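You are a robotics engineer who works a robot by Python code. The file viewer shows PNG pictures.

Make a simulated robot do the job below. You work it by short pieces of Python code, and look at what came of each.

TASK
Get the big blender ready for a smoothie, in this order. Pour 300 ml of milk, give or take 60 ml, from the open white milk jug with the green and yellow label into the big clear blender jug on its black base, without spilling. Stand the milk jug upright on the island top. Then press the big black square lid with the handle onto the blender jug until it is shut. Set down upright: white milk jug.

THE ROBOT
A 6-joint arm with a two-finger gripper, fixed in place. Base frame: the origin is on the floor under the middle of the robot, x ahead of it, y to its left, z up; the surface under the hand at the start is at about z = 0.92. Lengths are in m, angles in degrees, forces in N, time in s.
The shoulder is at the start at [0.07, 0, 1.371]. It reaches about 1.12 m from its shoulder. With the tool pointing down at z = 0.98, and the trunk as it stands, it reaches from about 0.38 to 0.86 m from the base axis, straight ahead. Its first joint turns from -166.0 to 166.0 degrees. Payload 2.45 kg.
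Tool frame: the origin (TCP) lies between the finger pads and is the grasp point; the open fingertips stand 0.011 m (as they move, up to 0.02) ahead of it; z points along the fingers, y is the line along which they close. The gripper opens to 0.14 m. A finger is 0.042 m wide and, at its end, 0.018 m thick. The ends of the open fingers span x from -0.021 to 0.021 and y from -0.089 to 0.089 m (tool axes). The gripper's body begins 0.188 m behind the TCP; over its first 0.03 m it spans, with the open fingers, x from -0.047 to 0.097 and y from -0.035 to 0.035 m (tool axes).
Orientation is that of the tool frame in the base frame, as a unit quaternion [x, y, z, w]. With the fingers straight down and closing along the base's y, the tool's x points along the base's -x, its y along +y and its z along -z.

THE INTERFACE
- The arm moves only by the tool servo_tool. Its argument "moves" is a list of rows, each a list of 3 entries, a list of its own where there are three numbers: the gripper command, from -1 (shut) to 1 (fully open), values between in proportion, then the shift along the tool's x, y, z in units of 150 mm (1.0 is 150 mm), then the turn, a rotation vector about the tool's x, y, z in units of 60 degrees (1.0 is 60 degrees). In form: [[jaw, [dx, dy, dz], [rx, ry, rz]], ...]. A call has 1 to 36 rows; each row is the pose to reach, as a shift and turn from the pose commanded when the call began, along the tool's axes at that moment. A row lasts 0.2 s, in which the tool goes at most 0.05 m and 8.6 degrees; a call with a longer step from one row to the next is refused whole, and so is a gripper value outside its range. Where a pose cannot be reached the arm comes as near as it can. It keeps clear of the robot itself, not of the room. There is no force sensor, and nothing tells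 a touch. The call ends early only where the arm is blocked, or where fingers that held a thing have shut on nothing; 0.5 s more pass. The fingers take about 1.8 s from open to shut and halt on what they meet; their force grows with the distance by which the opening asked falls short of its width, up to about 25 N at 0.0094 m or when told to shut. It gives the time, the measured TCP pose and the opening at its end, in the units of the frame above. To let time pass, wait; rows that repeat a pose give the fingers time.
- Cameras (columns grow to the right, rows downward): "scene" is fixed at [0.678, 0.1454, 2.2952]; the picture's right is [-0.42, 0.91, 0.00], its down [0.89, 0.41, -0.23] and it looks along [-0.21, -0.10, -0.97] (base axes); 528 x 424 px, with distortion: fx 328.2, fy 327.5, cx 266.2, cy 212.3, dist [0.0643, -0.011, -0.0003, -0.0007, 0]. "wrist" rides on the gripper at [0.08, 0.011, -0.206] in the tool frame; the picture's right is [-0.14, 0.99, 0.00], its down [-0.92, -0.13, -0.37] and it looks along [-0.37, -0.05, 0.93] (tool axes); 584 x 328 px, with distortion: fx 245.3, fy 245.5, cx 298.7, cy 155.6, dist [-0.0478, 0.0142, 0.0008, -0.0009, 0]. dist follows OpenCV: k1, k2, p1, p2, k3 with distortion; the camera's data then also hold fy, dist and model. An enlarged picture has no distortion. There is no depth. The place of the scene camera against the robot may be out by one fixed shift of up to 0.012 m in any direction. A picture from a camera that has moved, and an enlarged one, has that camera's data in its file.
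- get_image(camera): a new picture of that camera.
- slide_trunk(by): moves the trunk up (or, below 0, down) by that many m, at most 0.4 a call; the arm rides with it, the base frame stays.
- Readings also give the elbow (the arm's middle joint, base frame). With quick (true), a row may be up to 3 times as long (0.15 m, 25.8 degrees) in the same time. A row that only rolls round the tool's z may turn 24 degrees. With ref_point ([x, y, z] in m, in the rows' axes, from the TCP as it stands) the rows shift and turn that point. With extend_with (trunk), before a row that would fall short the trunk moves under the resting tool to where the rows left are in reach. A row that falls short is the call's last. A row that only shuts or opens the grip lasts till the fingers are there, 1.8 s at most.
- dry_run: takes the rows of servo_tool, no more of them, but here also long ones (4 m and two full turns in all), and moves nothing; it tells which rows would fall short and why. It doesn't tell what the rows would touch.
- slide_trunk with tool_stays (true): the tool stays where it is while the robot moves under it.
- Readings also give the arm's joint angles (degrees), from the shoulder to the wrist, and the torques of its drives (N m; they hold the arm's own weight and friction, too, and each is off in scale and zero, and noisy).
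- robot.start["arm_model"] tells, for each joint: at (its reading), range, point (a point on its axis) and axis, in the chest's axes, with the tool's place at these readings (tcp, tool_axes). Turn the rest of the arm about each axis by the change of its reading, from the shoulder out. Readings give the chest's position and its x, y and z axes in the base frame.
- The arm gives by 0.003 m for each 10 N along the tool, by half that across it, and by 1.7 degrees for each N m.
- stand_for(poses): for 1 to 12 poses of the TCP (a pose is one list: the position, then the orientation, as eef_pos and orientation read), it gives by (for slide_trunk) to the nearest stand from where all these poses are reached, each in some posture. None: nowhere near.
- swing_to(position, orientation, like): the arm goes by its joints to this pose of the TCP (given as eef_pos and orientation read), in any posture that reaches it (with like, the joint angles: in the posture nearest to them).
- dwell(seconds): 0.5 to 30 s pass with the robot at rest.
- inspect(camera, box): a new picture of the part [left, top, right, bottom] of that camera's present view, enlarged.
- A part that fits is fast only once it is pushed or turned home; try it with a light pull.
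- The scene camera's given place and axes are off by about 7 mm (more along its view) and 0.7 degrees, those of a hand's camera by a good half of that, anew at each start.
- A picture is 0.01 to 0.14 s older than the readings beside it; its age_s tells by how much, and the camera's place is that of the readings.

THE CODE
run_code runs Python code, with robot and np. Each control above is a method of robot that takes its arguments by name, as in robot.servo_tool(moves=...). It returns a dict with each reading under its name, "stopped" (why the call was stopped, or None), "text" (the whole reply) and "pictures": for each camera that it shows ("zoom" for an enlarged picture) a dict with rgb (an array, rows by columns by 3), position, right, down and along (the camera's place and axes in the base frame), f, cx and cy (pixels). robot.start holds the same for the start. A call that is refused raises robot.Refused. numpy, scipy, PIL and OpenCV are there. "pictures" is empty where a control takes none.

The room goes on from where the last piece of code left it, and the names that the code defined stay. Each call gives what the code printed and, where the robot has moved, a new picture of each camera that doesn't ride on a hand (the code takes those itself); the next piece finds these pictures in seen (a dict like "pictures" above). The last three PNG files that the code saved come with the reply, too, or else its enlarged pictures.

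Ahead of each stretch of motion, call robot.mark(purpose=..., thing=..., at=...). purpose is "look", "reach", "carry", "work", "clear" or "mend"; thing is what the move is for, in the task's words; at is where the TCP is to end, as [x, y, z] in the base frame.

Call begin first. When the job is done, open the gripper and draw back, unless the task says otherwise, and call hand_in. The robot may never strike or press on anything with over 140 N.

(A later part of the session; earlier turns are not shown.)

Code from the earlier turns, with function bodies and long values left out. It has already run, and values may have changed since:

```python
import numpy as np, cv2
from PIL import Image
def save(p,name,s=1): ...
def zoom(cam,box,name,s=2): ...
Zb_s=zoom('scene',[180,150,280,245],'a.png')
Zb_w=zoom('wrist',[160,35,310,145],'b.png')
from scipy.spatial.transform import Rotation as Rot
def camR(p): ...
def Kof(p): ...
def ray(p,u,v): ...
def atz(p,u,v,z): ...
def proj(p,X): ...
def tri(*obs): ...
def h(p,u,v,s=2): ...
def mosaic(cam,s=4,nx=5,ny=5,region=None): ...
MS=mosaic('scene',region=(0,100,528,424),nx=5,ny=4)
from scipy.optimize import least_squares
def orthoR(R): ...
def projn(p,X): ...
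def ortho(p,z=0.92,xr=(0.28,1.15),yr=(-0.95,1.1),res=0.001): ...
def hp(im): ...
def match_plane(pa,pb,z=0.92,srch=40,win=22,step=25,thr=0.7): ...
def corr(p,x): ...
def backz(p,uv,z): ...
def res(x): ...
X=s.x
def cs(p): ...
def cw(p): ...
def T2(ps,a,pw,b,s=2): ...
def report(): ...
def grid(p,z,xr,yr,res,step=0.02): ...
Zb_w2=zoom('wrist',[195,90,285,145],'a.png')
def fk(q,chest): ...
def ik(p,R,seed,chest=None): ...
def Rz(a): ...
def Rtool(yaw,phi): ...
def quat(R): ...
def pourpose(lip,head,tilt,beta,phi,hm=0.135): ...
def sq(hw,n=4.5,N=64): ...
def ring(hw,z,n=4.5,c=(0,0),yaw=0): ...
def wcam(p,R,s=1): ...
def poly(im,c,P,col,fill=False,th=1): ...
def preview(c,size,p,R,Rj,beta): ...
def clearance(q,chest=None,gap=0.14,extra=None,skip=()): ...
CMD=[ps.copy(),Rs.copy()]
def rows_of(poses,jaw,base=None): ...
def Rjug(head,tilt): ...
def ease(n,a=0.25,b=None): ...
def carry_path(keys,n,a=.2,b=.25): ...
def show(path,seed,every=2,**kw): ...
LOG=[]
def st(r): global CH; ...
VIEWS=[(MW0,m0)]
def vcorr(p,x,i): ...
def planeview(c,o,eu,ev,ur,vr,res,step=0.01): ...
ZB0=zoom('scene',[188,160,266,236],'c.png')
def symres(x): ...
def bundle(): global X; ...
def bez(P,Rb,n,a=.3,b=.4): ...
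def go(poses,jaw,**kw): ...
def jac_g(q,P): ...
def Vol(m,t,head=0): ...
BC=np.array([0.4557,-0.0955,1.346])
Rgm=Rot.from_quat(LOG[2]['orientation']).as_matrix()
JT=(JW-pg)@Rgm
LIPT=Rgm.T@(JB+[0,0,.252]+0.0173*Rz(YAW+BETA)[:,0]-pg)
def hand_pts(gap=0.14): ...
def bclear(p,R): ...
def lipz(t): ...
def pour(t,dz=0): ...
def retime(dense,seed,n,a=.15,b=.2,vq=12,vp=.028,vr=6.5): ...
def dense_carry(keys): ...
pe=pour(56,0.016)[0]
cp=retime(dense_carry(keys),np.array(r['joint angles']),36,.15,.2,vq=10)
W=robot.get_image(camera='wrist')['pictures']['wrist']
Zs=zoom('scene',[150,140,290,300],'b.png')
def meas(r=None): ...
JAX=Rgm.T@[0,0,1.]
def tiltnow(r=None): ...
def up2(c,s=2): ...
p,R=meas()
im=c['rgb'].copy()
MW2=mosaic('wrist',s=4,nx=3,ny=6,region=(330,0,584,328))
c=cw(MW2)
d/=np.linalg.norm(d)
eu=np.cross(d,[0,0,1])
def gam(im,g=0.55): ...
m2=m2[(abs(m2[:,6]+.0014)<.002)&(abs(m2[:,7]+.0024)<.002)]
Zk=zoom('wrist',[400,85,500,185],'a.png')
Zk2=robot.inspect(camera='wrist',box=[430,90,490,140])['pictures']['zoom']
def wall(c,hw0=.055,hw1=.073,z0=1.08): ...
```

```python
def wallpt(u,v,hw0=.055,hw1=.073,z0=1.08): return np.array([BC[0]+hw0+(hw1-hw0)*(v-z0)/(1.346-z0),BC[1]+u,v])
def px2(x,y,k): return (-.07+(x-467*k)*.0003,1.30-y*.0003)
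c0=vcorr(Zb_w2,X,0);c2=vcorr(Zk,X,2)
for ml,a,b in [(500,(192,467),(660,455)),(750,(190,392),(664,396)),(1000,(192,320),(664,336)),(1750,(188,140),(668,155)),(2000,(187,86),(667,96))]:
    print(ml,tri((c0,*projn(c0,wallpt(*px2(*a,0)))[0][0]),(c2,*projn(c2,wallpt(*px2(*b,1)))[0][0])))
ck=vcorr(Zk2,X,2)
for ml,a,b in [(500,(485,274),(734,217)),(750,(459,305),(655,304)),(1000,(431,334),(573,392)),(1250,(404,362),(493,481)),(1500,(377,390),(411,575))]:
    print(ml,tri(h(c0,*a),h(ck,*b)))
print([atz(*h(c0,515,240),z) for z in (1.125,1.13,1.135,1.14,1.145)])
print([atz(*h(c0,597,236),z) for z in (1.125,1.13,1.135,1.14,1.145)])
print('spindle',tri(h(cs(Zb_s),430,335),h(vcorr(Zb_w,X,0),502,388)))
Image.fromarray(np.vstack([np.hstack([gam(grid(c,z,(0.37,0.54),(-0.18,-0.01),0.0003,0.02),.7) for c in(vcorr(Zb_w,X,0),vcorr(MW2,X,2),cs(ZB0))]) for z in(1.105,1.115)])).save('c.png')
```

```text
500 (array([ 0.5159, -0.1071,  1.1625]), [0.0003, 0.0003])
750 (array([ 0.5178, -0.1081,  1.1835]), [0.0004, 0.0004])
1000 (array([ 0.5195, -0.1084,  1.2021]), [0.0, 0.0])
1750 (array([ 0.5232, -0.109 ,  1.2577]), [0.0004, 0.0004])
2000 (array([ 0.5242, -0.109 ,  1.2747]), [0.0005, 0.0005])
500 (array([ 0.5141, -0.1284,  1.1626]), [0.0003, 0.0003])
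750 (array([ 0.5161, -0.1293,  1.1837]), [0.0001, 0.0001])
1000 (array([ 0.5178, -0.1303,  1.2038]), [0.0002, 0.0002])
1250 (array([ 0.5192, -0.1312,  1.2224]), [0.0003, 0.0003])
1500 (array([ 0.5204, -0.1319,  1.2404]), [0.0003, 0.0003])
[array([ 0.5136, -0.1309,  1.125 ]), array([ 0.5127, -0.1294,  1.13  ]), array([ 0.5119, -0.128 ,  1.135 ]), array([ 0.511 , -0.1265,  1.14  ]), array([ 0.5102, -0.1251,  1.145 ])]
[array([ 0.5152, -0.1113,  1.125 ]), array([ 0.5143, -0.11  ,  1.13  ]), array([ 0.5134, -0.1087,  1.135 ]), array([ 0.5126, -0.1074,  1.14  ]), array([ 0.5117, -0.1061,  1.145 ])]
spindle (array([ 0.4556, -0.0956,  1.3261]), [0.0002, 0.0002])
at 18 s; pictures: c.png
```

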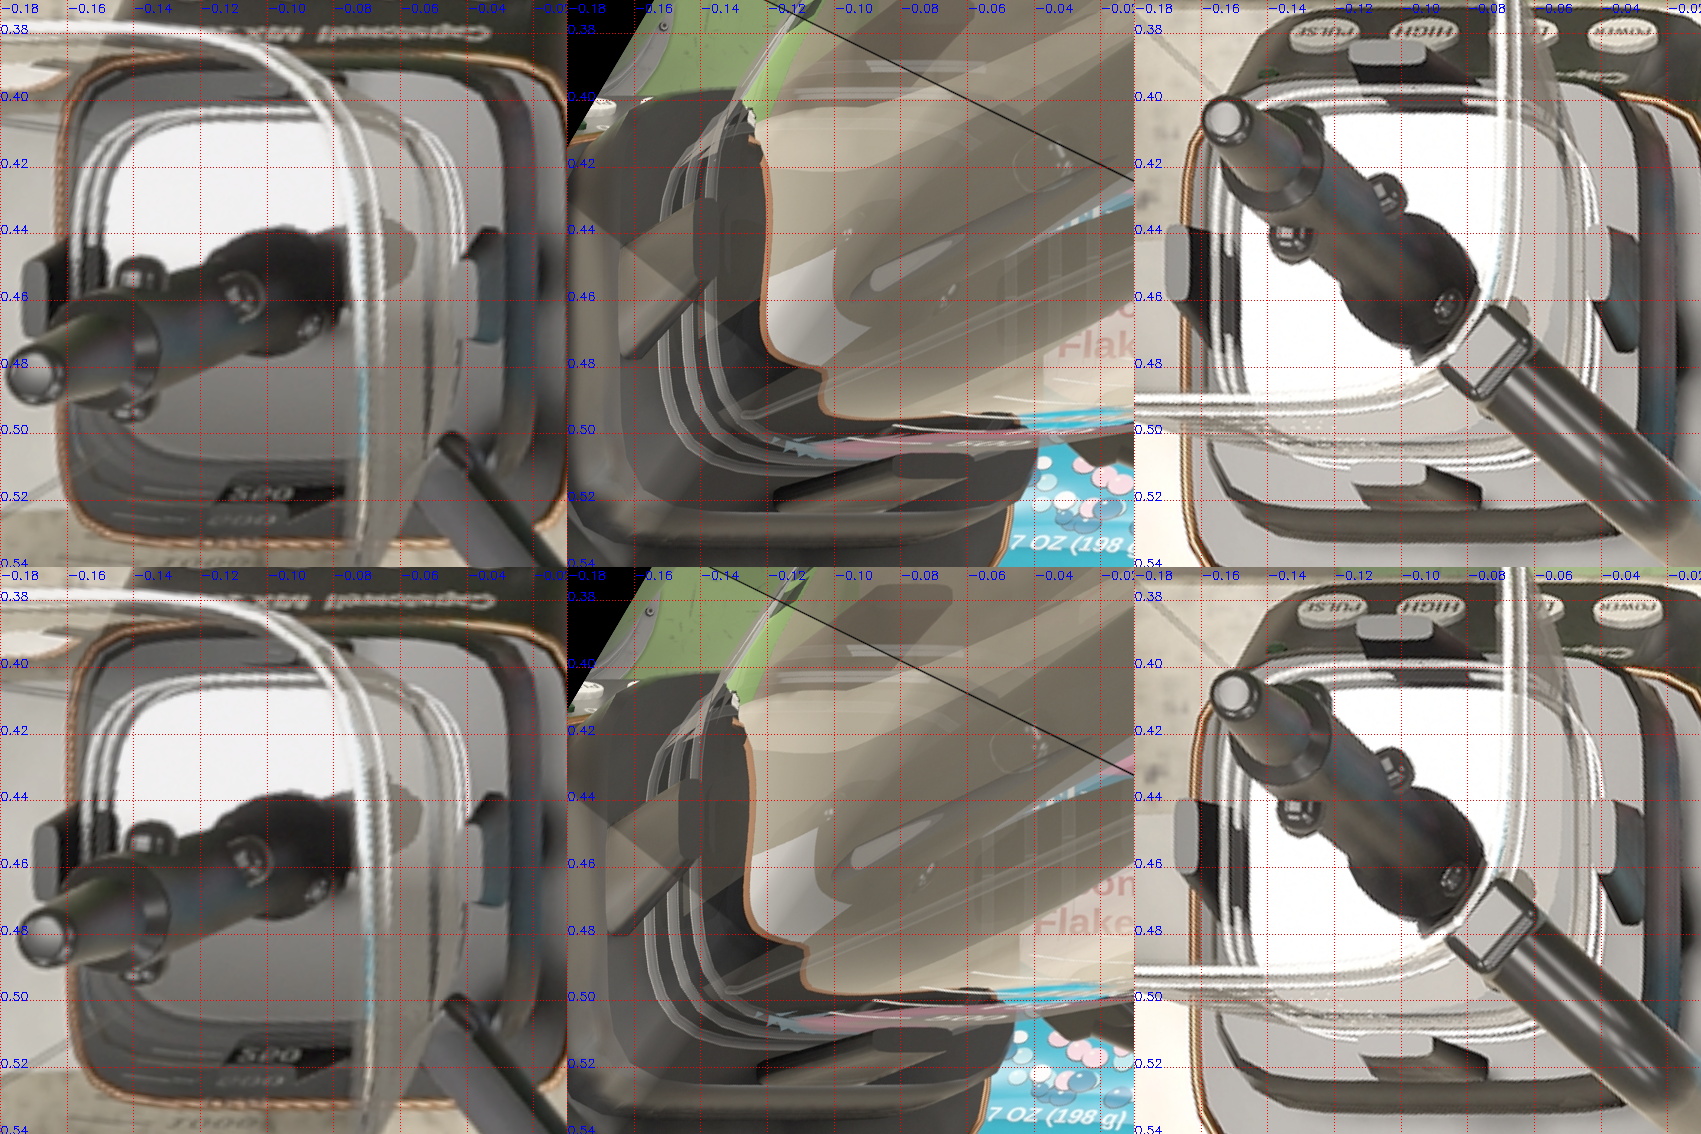

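```python
LIPXY=BC[:2]+[0.032,0.011]
def lipz(t): return np.interp(t,[40,55,65,75,85,95],[.125,.10,.082,.068,.060,.054])
tgt=pour(72); off=CMD[0]-pour(56)[0]
seq=[(pour(56+16*s)[0]+off*(1-s),pour(56+16*s)[1]) for s in ease(10,.2,.6)]
cl=np.array([bclear(*c) for c in seq]);print(cl.T, [bclear(*pour(t)) for t in(76,80,84,88)])
assert cl.min()>=0.015
robot.mark(purpose='work',thing='pour milk into the blender jug',at=pour(84)[0].tolist())
r=go(seq,-1); TILT=72
def look():
    global Zs,Zw
    Zs=robot.inspect(camera='scene',box=[188,160,266,236])['pictures']['zoom']
    Zw=robot.inspect(camera='wrist',box=[420,130,584,300])['pictures']['zoom']
    OB.append((Zs,Zw,tiltnow(),LOG[-1]['time']))
    save(Zs,'a.png',2);save(Zw,'b.png',2);print(tiltnow())
OB=[];look()
```

```text
[[0.025 0.025 0.024 0.023 0.022 0.021 0.021 0.021 0.02  0.02 ]
 [0.018 0.021 0.023 0.024 0.026 0.028 0.029 0.03  0.03  0.03 ]] [(np.float64(0.02), np.float64(0.035)), (np.float64(0.021), np.float64(0.039)), (np.float64(0.022), np.float64(0.043)), (np.float64(0.023), np.float64(0.047))]
None t 20.7 p [0.6232, -0.1098, 1.3876] gap 0.1054 
 q [39.2, 16.0, 0.0, 109.4, -118.6, -69.6, -28.7] 
 tau [1.64, -28.13, -0.36, -13.69, 3.85, -2.13, -0.13] chest [0.0397 0.0011 1.3708] 
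 err [ 0.0016 -0.0002 -0.0008] [ 0.13  0.25 -0.06]
(71.78, array([0.0337, 0.0109, 0.0721]))
at 21 s; pictures: scene, a.png, b.png
```

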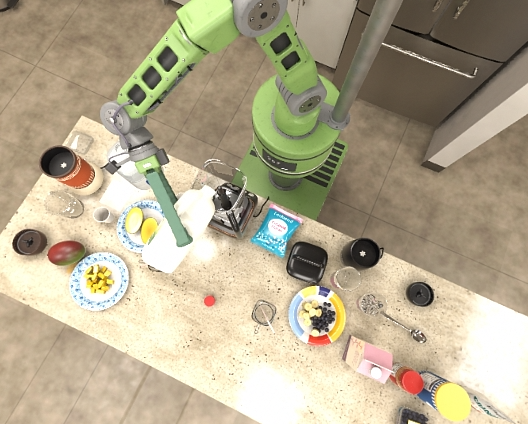

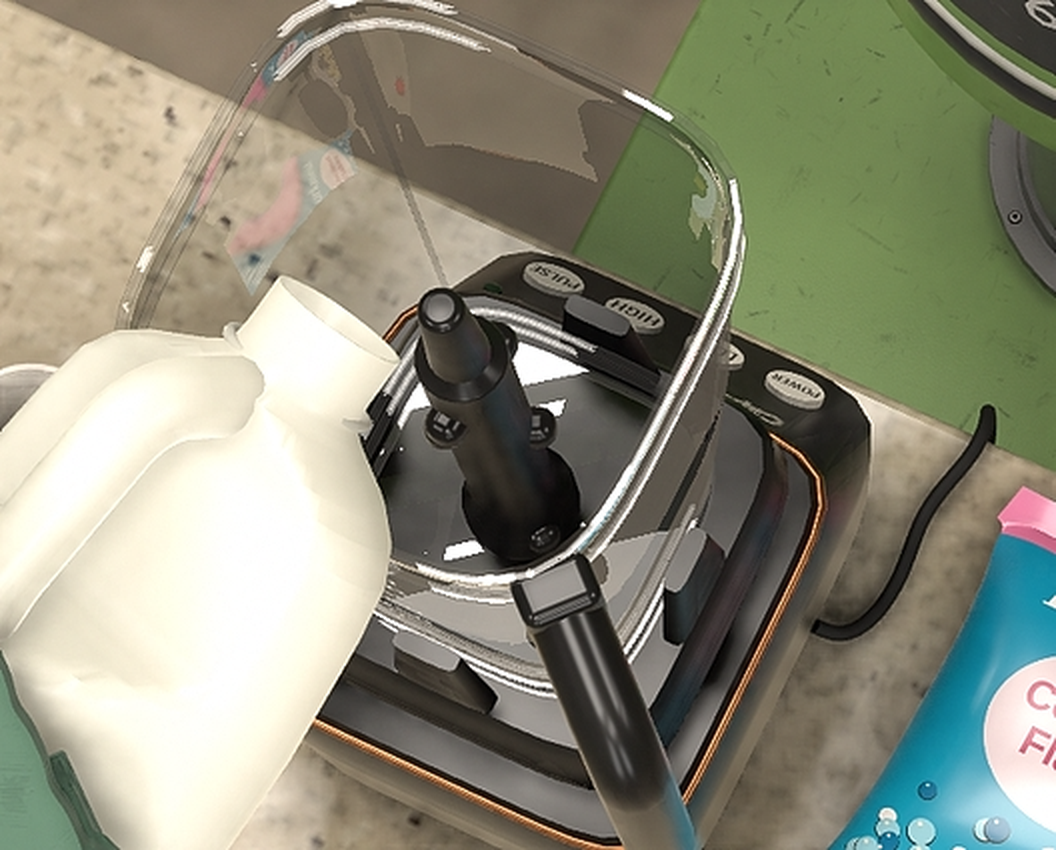

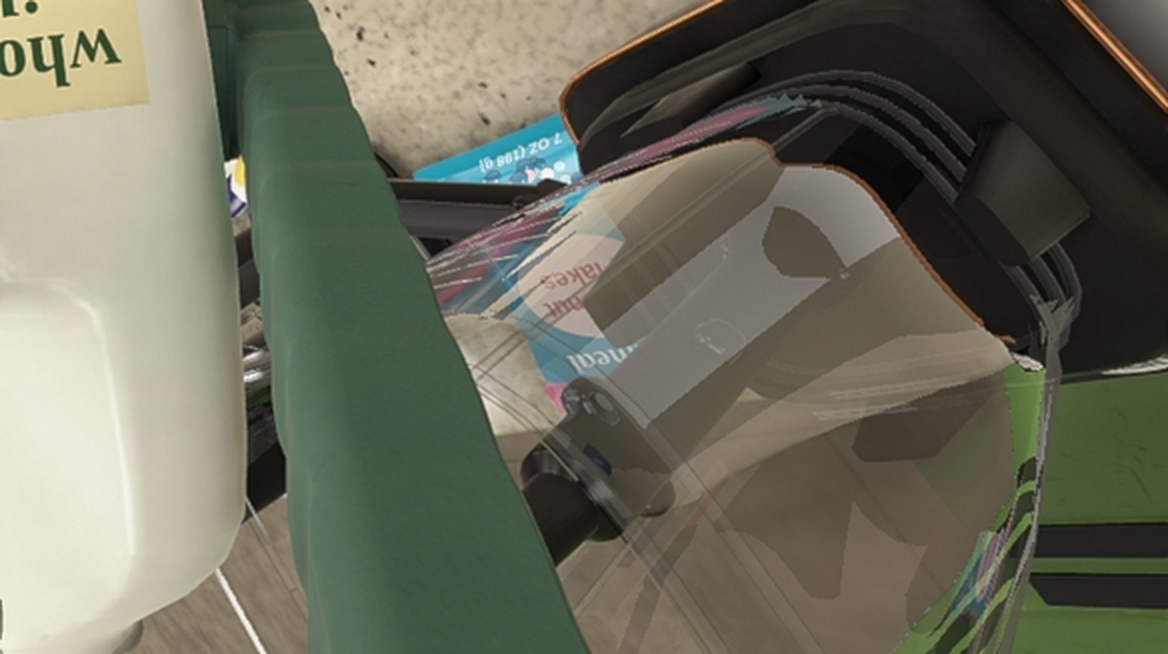

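```python
def tilt_to(t,n):
    global TILT,r
    r=go([pour(TILT+(t-TILT)*(i+1)/n) for i in range(n)],-1); TILT=t
tilt_to(76,4); look()
```

```text
None t 23.0 p [0.6235, -0.1116, 1.3925] gap 0.1054 
 q [39.7, 15.0, 0.0, 111.4, -115.7, -68.7, -33.7] 
 tau [0.93, -26.54, -0.26, -13.58, 3.92, -2.25, -0.22] chest [0.0397 0.0011 1.3708] 
 err [ 0.0002 -0.0015 -0.0004] [ 0.09  0.3  -0.2 ]
(75.74, array([0.0324, 0.0099, 0.0675]))
at 24 s; pictures: scene, a.png, b.png
```

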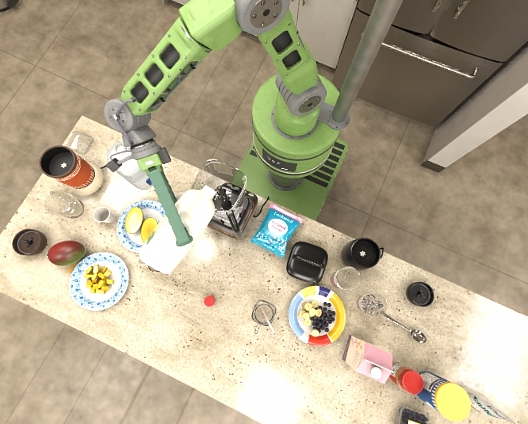

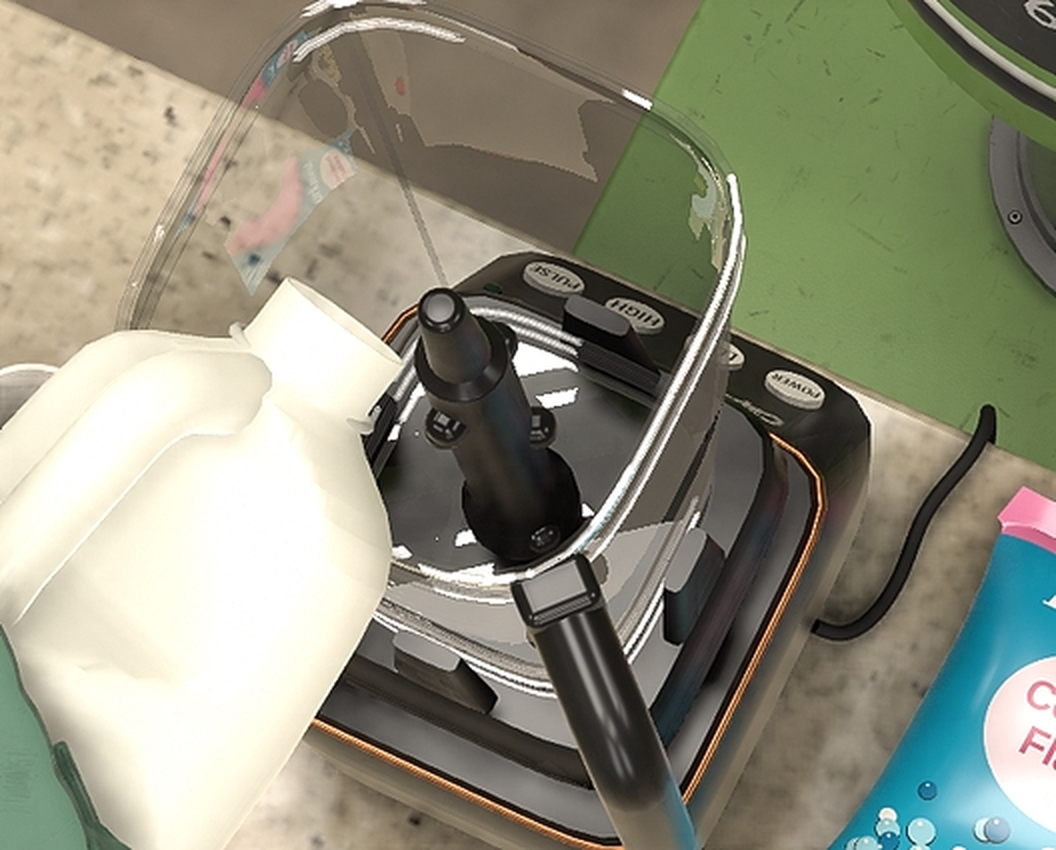

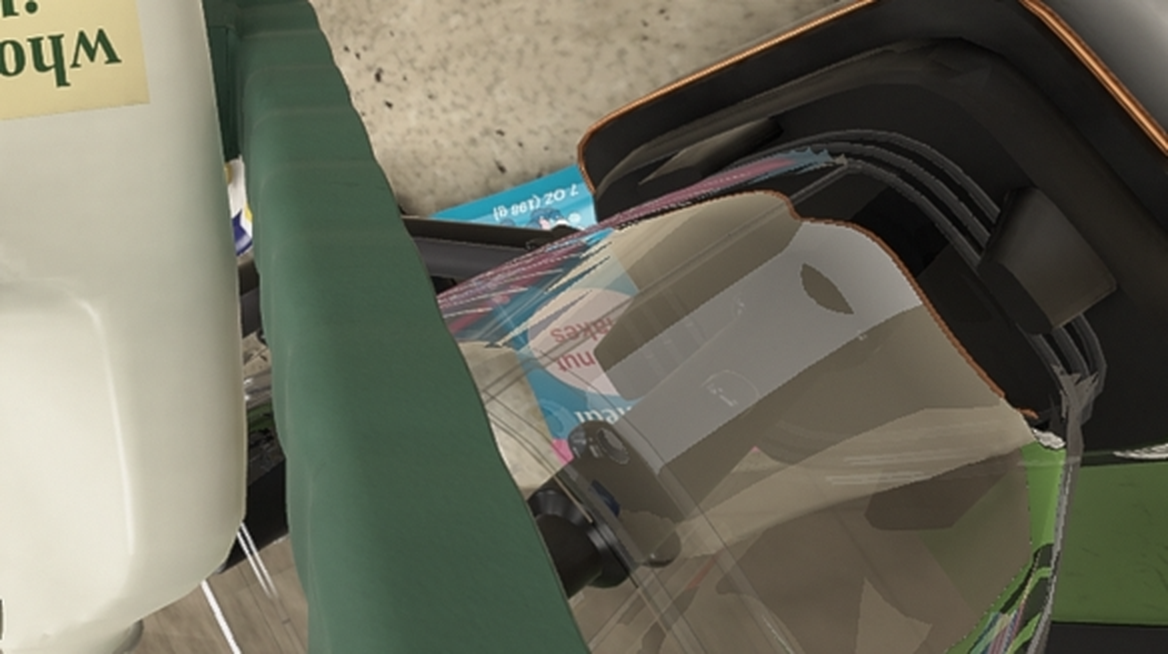

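```python
tilt_to(80,4); look()
```

```text
None t 24.7 p [0.6256, -0.111, 1.3991] gap 0.1054 
 q [40.3, 14.2, 0.0, 113.2, -112.8, -68.2, -38.9] 
 tau [0.85, -25.96, 0.06, -13.58, 3.77, -2.55, -0.15] chest [0.0397 0.0011 1.3708] 
 err [ 0.0012 -0.0007 -0.0003] [ 0.07  0.05 -0.19]
(79.99, array([0.0333, 0.0107, 0.0639]))
at 25 s; pictures: scene, a.png, b.png
```

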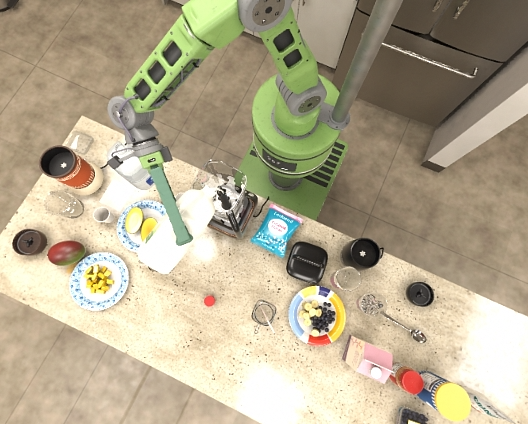

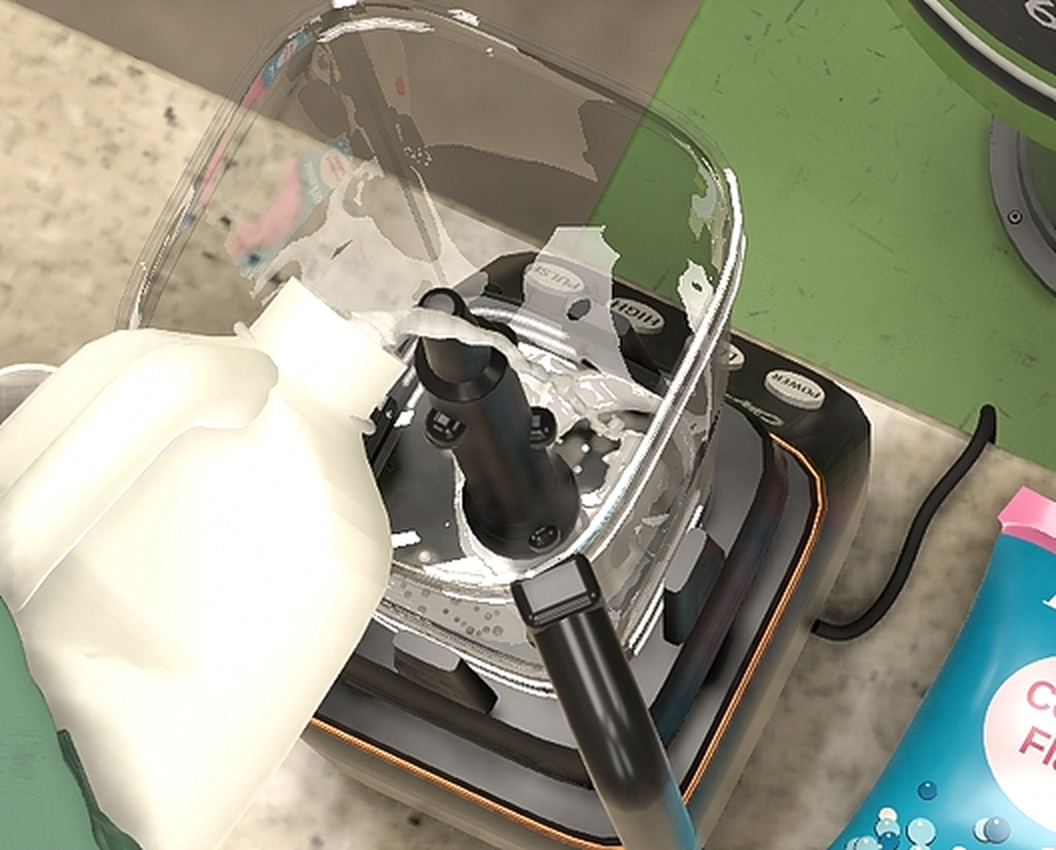

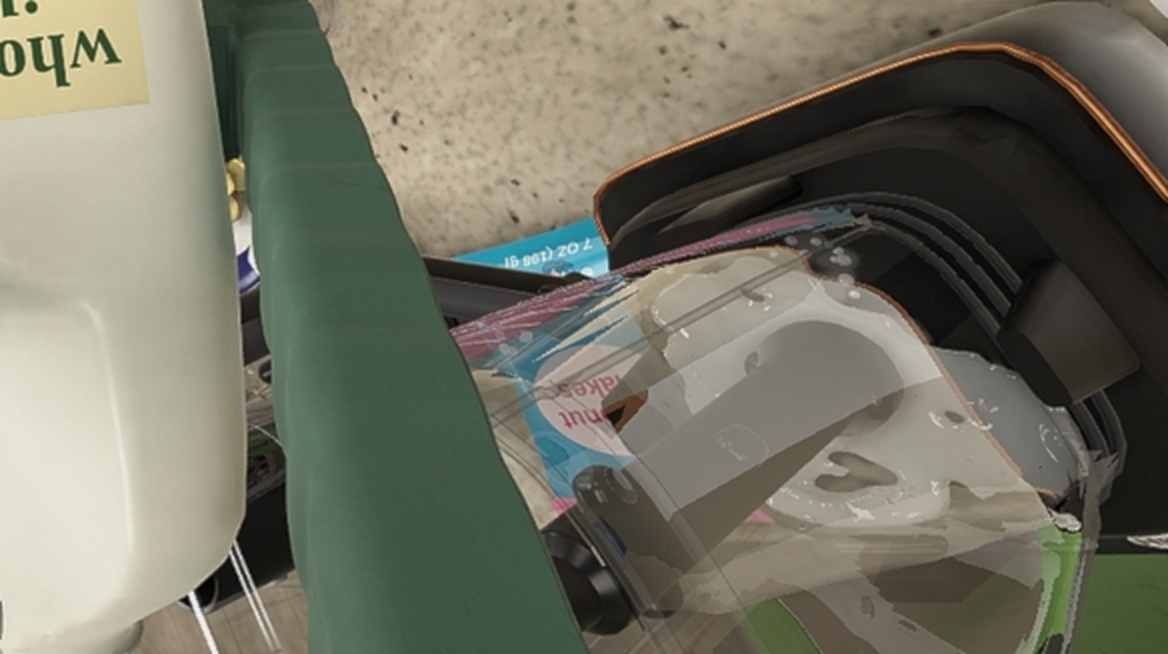

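```python
r=robot.dwell(seconds=1.5); st(r); look()
def hwz(z): return np.interp(z,[1.11,1.1626,1.2035,1.346],[.0505,.0565,.060,.069])
def overlay(Zs,Zw,levels=(1.112,1.1385,1.1434,1.1493)):
    out=[]
    for c in (up2(cs(Zs)),up2(cw(Zw))):
        im=c['rgb'].copy()
        for z,col in zip(levels,[(0,0,255),(0,200,0),(255,0,0),(255,0,255)]):
            for u,v in projn(c,ring(hwz(z),z,c=BC[:2]))[0]: cv2.circle(im,(int(round(u)),int(round(v))),1,col,-1)
        out.append(im)
    return out
Image.fromarray(overlay(Zs,Zw)[1]).save('c.png')
```

```text
None t 29.9 p [0.6255, -0.1111, 1.3992] gap 0.1054 
 q [40.3, 14.2, 0.0, 113.1, -112.8, -68.3, -38.8] 
 tau [1.19, -26.27, -0.27, -13.39, 3.73, -2.28, -0.19] chest [0.0396 0.0011 1.3708] 
 err [ 0.0011 -0.0008 -0.0002] [0.06 0.21 0.04]
(79.84, array([0.0331, 0.0101, 0.0644]))
at 30 s; pictures: scene, a.png, b.png, c.png
```

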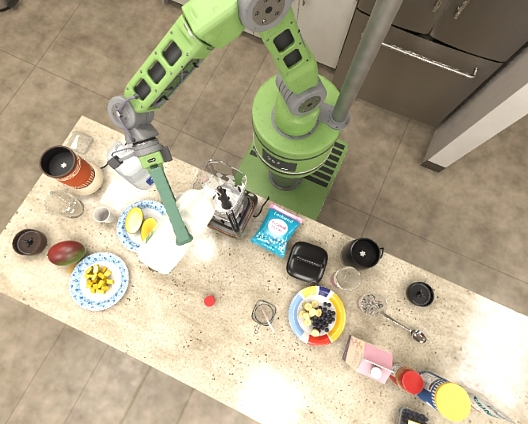

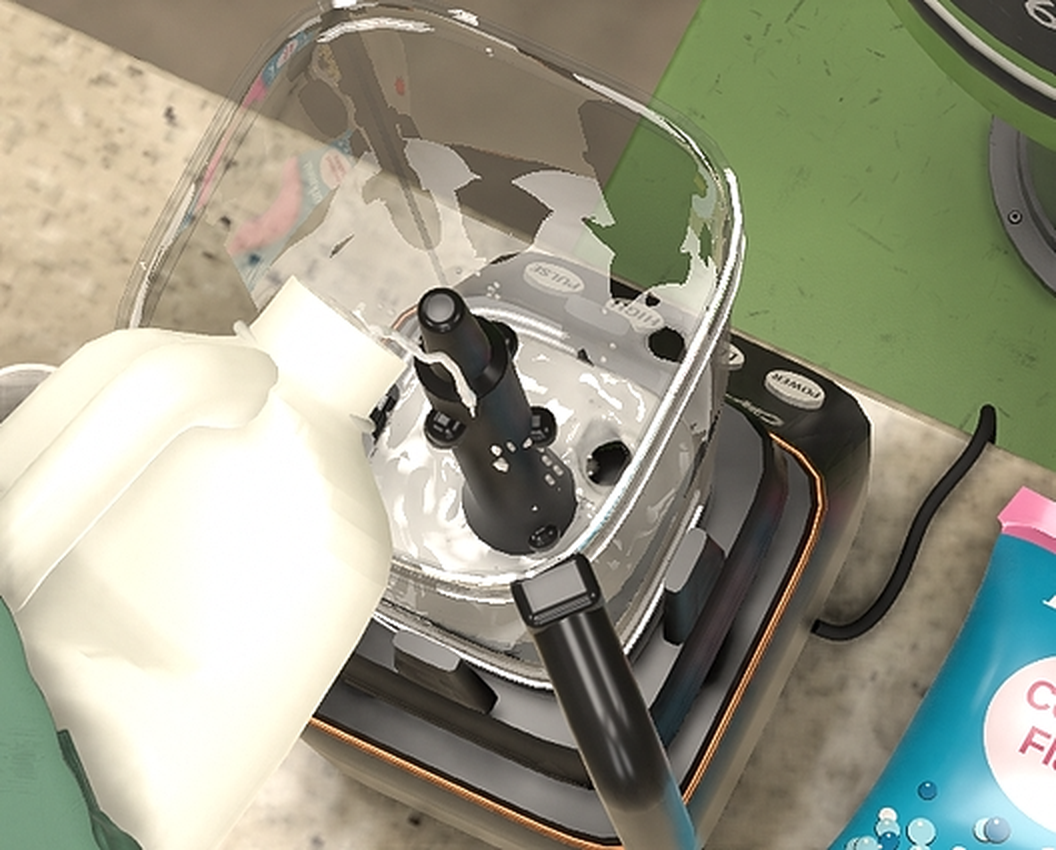

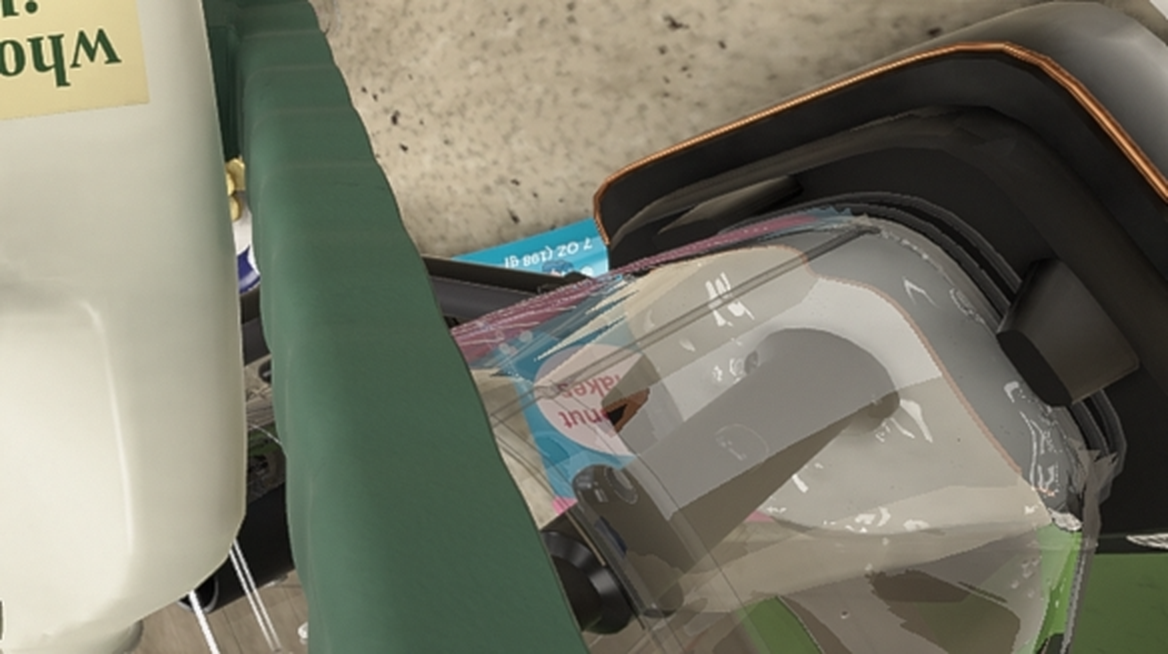

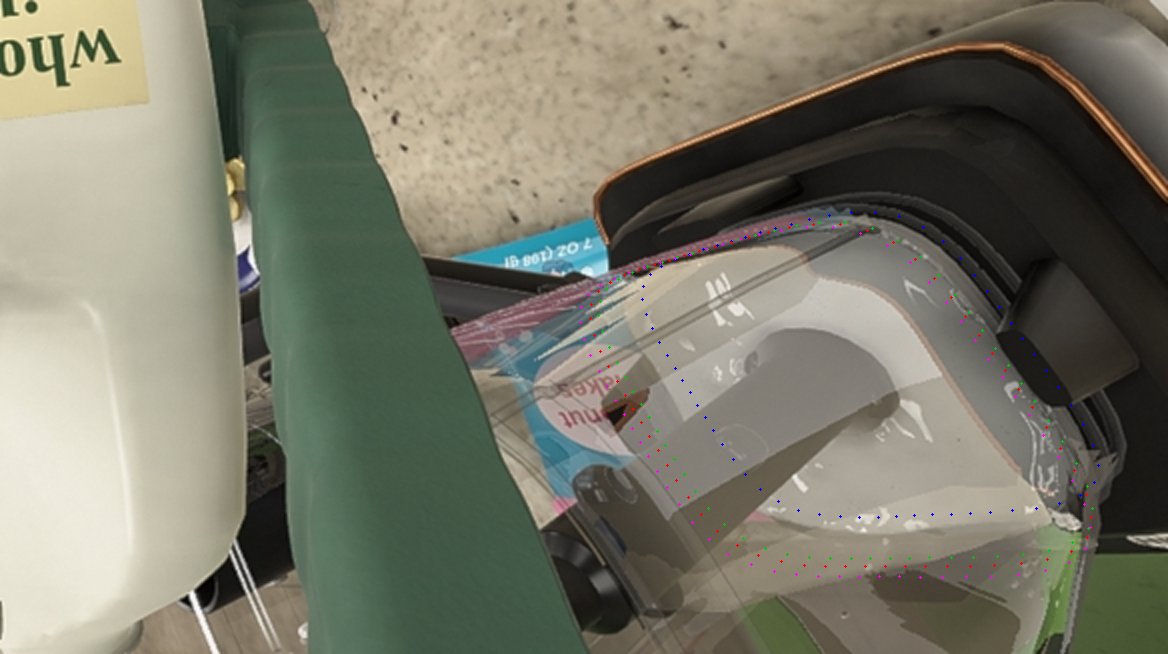

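```python
tilt_to(82.5,8); look()
Image.fromarray(overlay(Zs,Zw)[1]).save('c.png')
```

```text
None t 36.1 p [0.624, -0.1112, 1.4035] gap 0.1054 
 q [40.8, 13.5, 0.0, 114.9, -110.5, -68.1, -42.9] 
 tau [1.31, -24.54, -0.34, -12.93, 3.58, -2.52, -0.13] chest [0.0395 0.001  1.3708] 
 err [-0.0007 -0.0008  0.    ] [ 0.09 -0.11 -0.21]
(82.64, array([0.0314, 0.0107, 0.0618]))
at 37 s; pictures: scene, a.png, b.png, c.png
```

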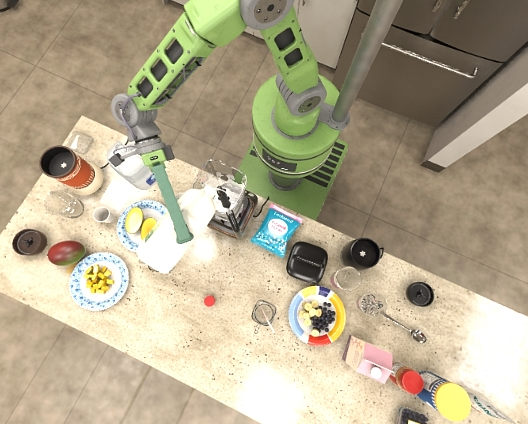

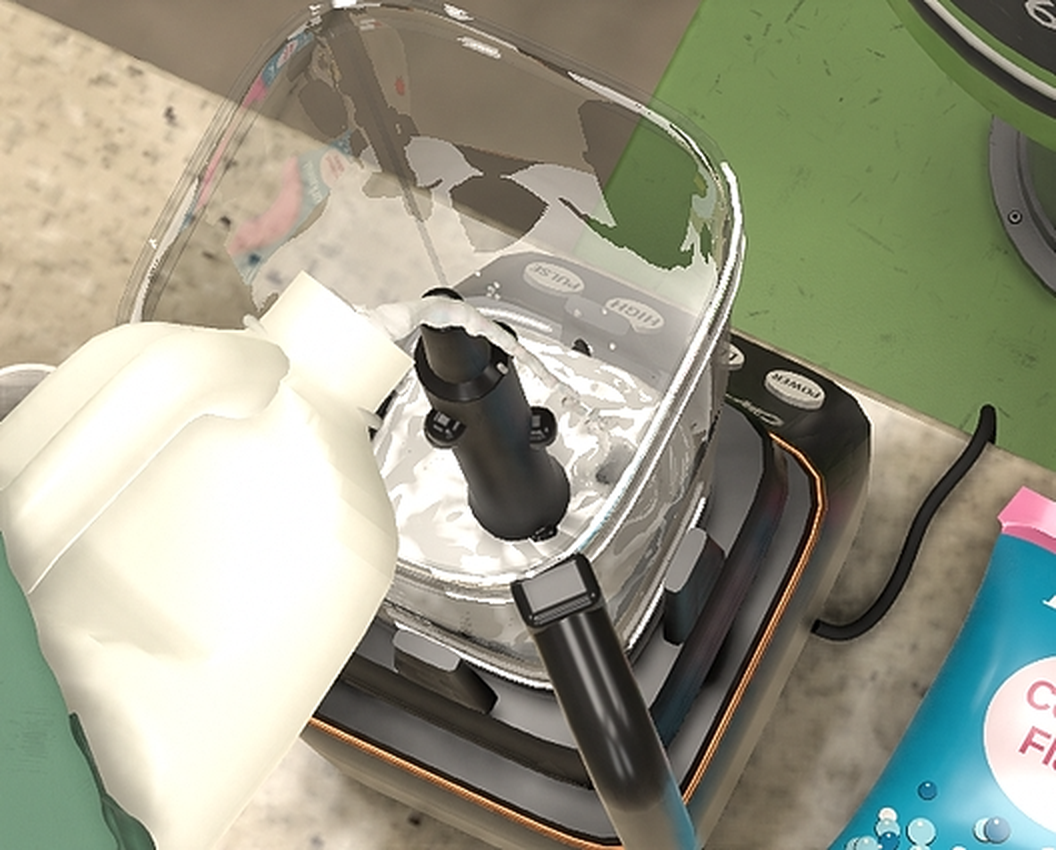

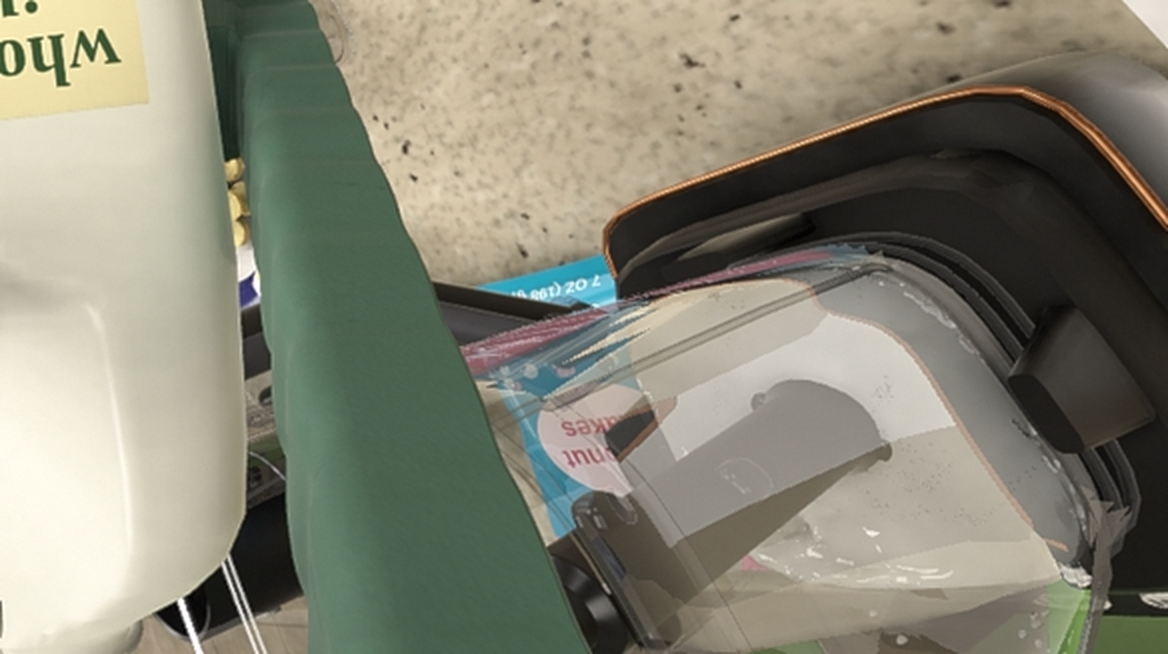

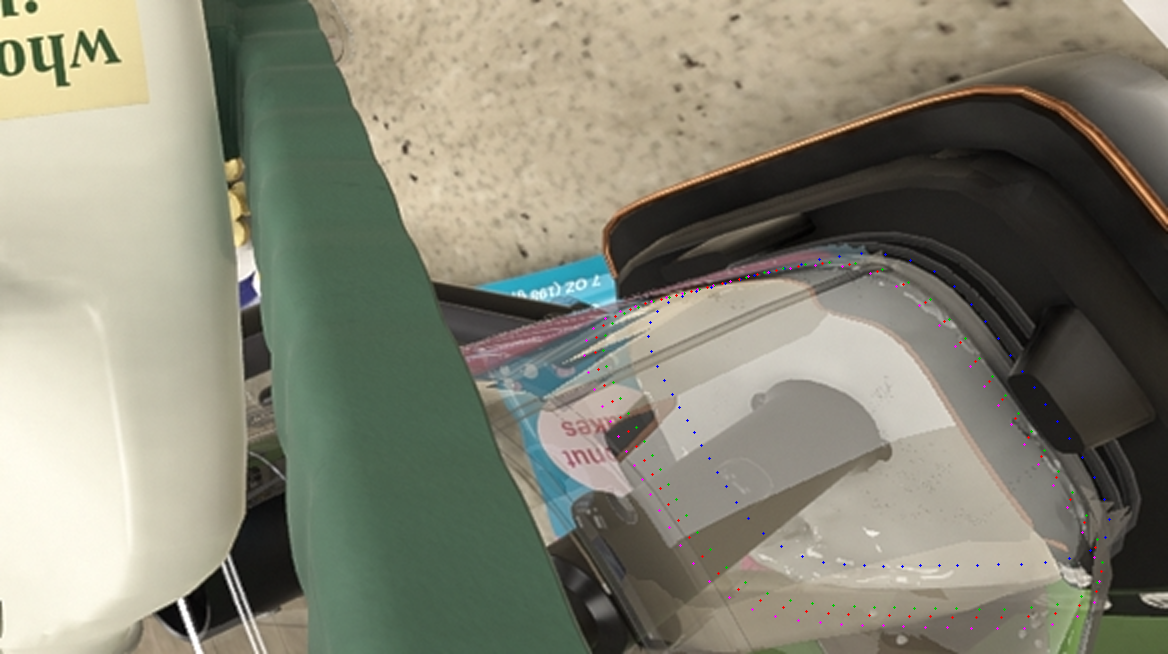

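```python
look()
Zsp=robot.inspect(camera='wrist',box=[495,205,575,295])['pictures']['zoom']
Image.fromarray(overlay(Zs,Zw)[1]).save('b.png'); save(Zsp,'c.png',2)
def spfit(c,pts,s=2):
    def f(x): return [np.linalg.norm(atz(*h(c,u,v,s),x[0])[:2]-BC[:2])-x[1] for u,v in pts]
    o=least_squares(f,[1.13,.016]); return o.x.round(4),o.fun.round(4)
print(spfit(cw(OB[3][1]),[(770,337),(805,327),(850,337),(880,358),(895,390)]))
print(spfit(cw(OB[4][1]),[(772,387),(797,380),(840,392),(865,415),(876,440)]))
print(spfit(cs(OB[3][0]),[(463,505),(480,538),(520,555),(560,538),(575,500)]))
print(spfit(cs(OB[4][0]),[(468,495),(485,528),(518,540),(555,525),(569,490)]))
print(spfit(cs(OB[0][0]),[(462,505),(478,545),(515,564),(570,540),(581,500)]))
```

```text
(82.64, array([0.0314, 0.0107, 0.0618]))
(array([1.1204, 0.0182]), array([ 0.0002, -0.0003,  0.    ,  0.0003, -0.0001]))
(array([1.133 , 0.0168]), array([ 0.    ,  0.0008,  0.0008, -0.0003, -0.0013]))
(array([1.1208, 0.0186]), array([ 0.0004,  0.0001,  0.0005,  0.0001, -0.001 ]))
(array([1.129 , 0.0163]), array([ 0.    , -0.0002, -0.0001,  0.0002,  0.0001]))
(array([1.1131, 0.0198]), array([ 0.0003,  0.0003,  0.0006, -0.0001, -0.001 ]))
at 41 s; pictures: a.png, b.png, c.png
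```

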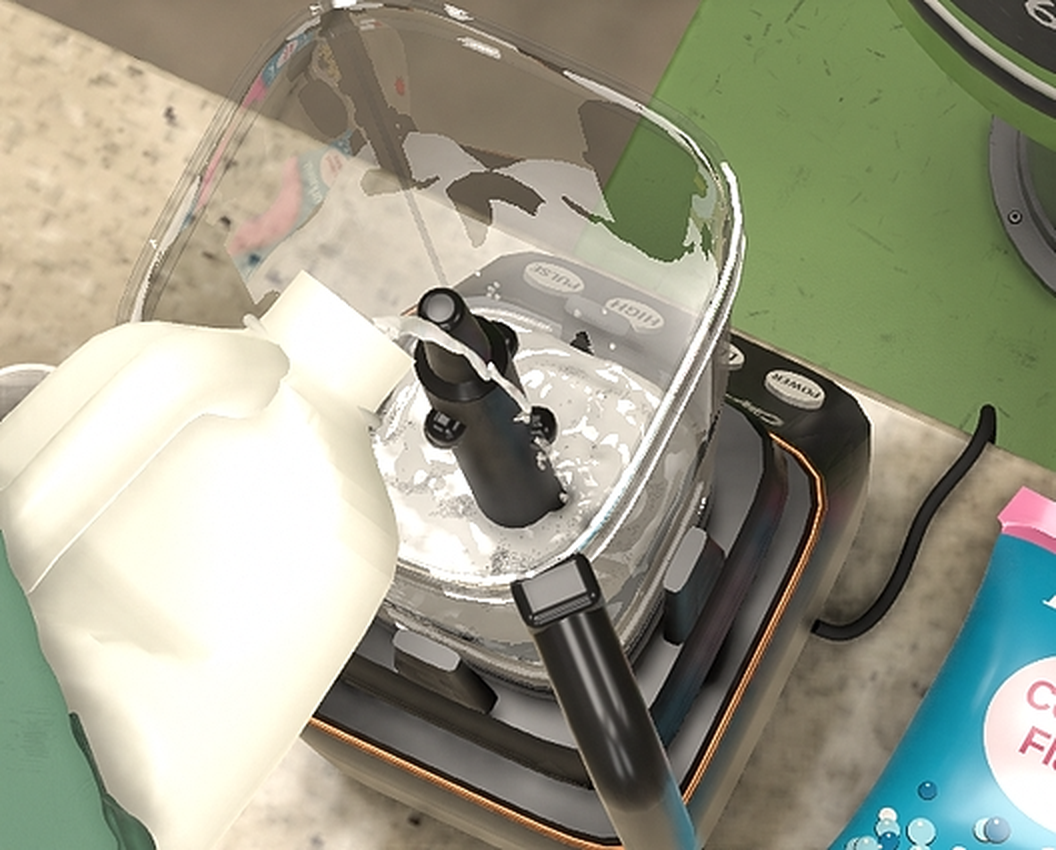

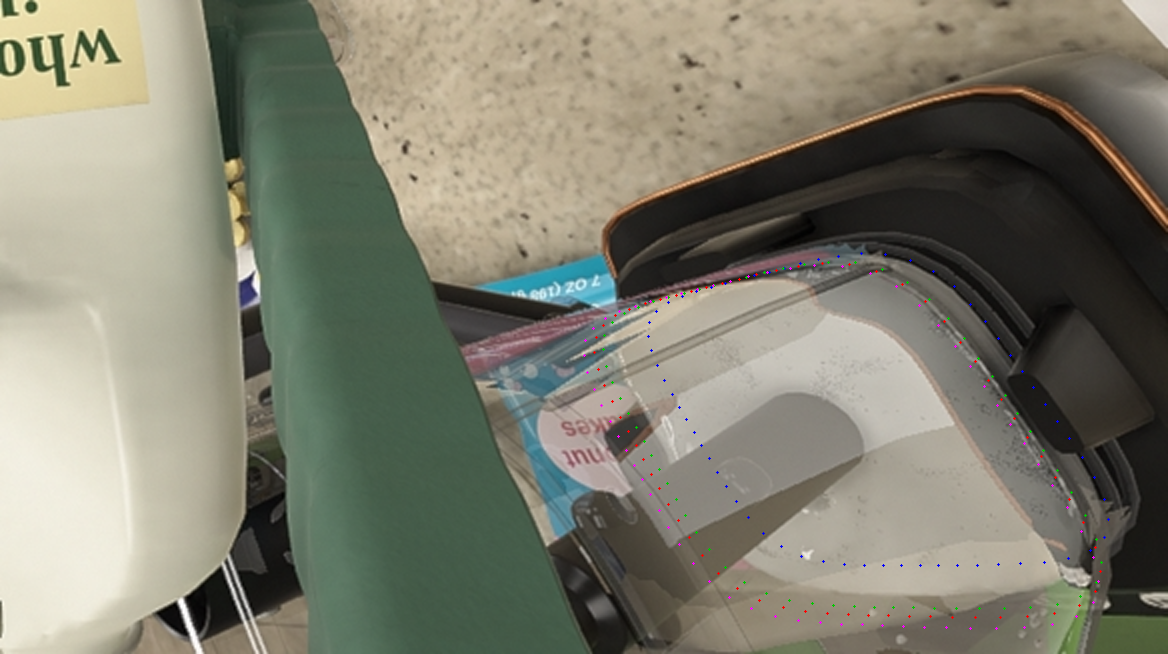

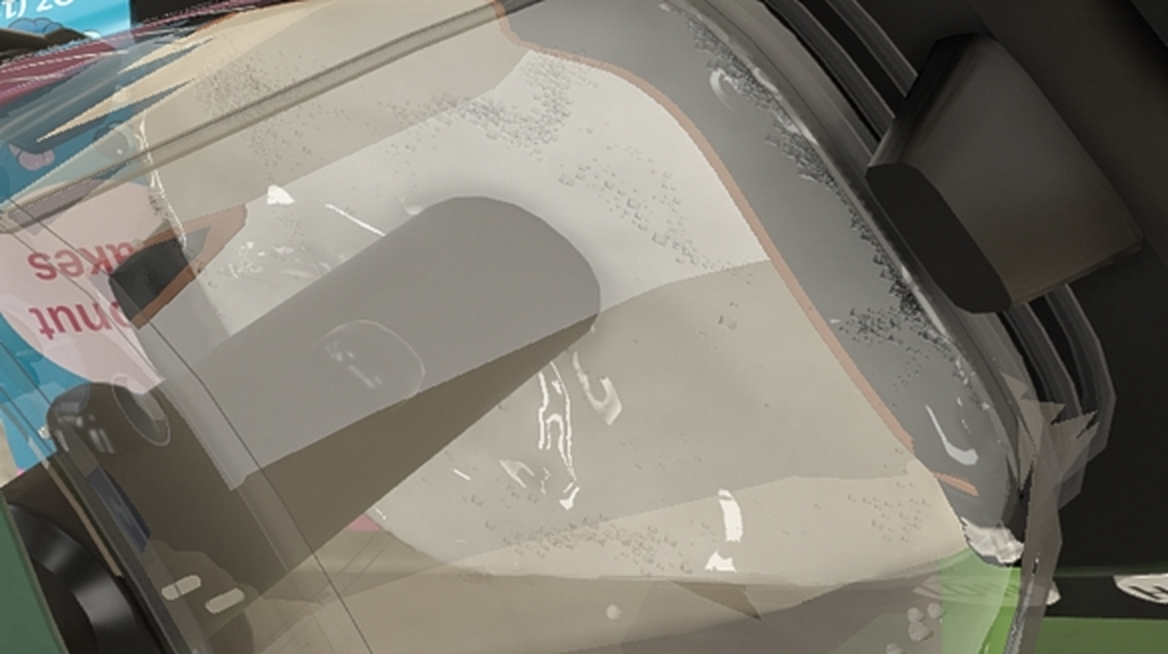

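```python
Zs_,Zsp_=Zs,Zsp
look(); Zsp=robot.inspect(camera='wrist',box=[495,205,575,295])['pictures']['zoom']; save(Zsp,'b.png',2)
f1=spfit(cw(Zsp_),[(430,206),(470,196),(520,209),(570,243),(597,283),(598,315)]);print(f1)
print(spfit(cs(Zs_),[(475,495),(490,520),(515,528),(545,515),(560,485)]))
Image.fromarray(np.hstack([grid(c,f1[0][0],(0.385,0.525),(-0.165,-0.025),0.0002,0.01) for c in(cw(OB[5][1]),cs(Zs_))])).save('c.png')
```

```text
(82.64, array([0.0314, 0.0107, 0.0618]))
(array([1.1356, 0.0138]), array([ 0.0001,  0.0004,  0.0001, -0.0001, -0.0001, -0.0004]))
(array([1.1354, 0.0137]), array([-0.0002,  0.0001,  0.0001, -0.0003,  0.0004]))
at 45 s; pictures: a.png, b.png, c.png
```

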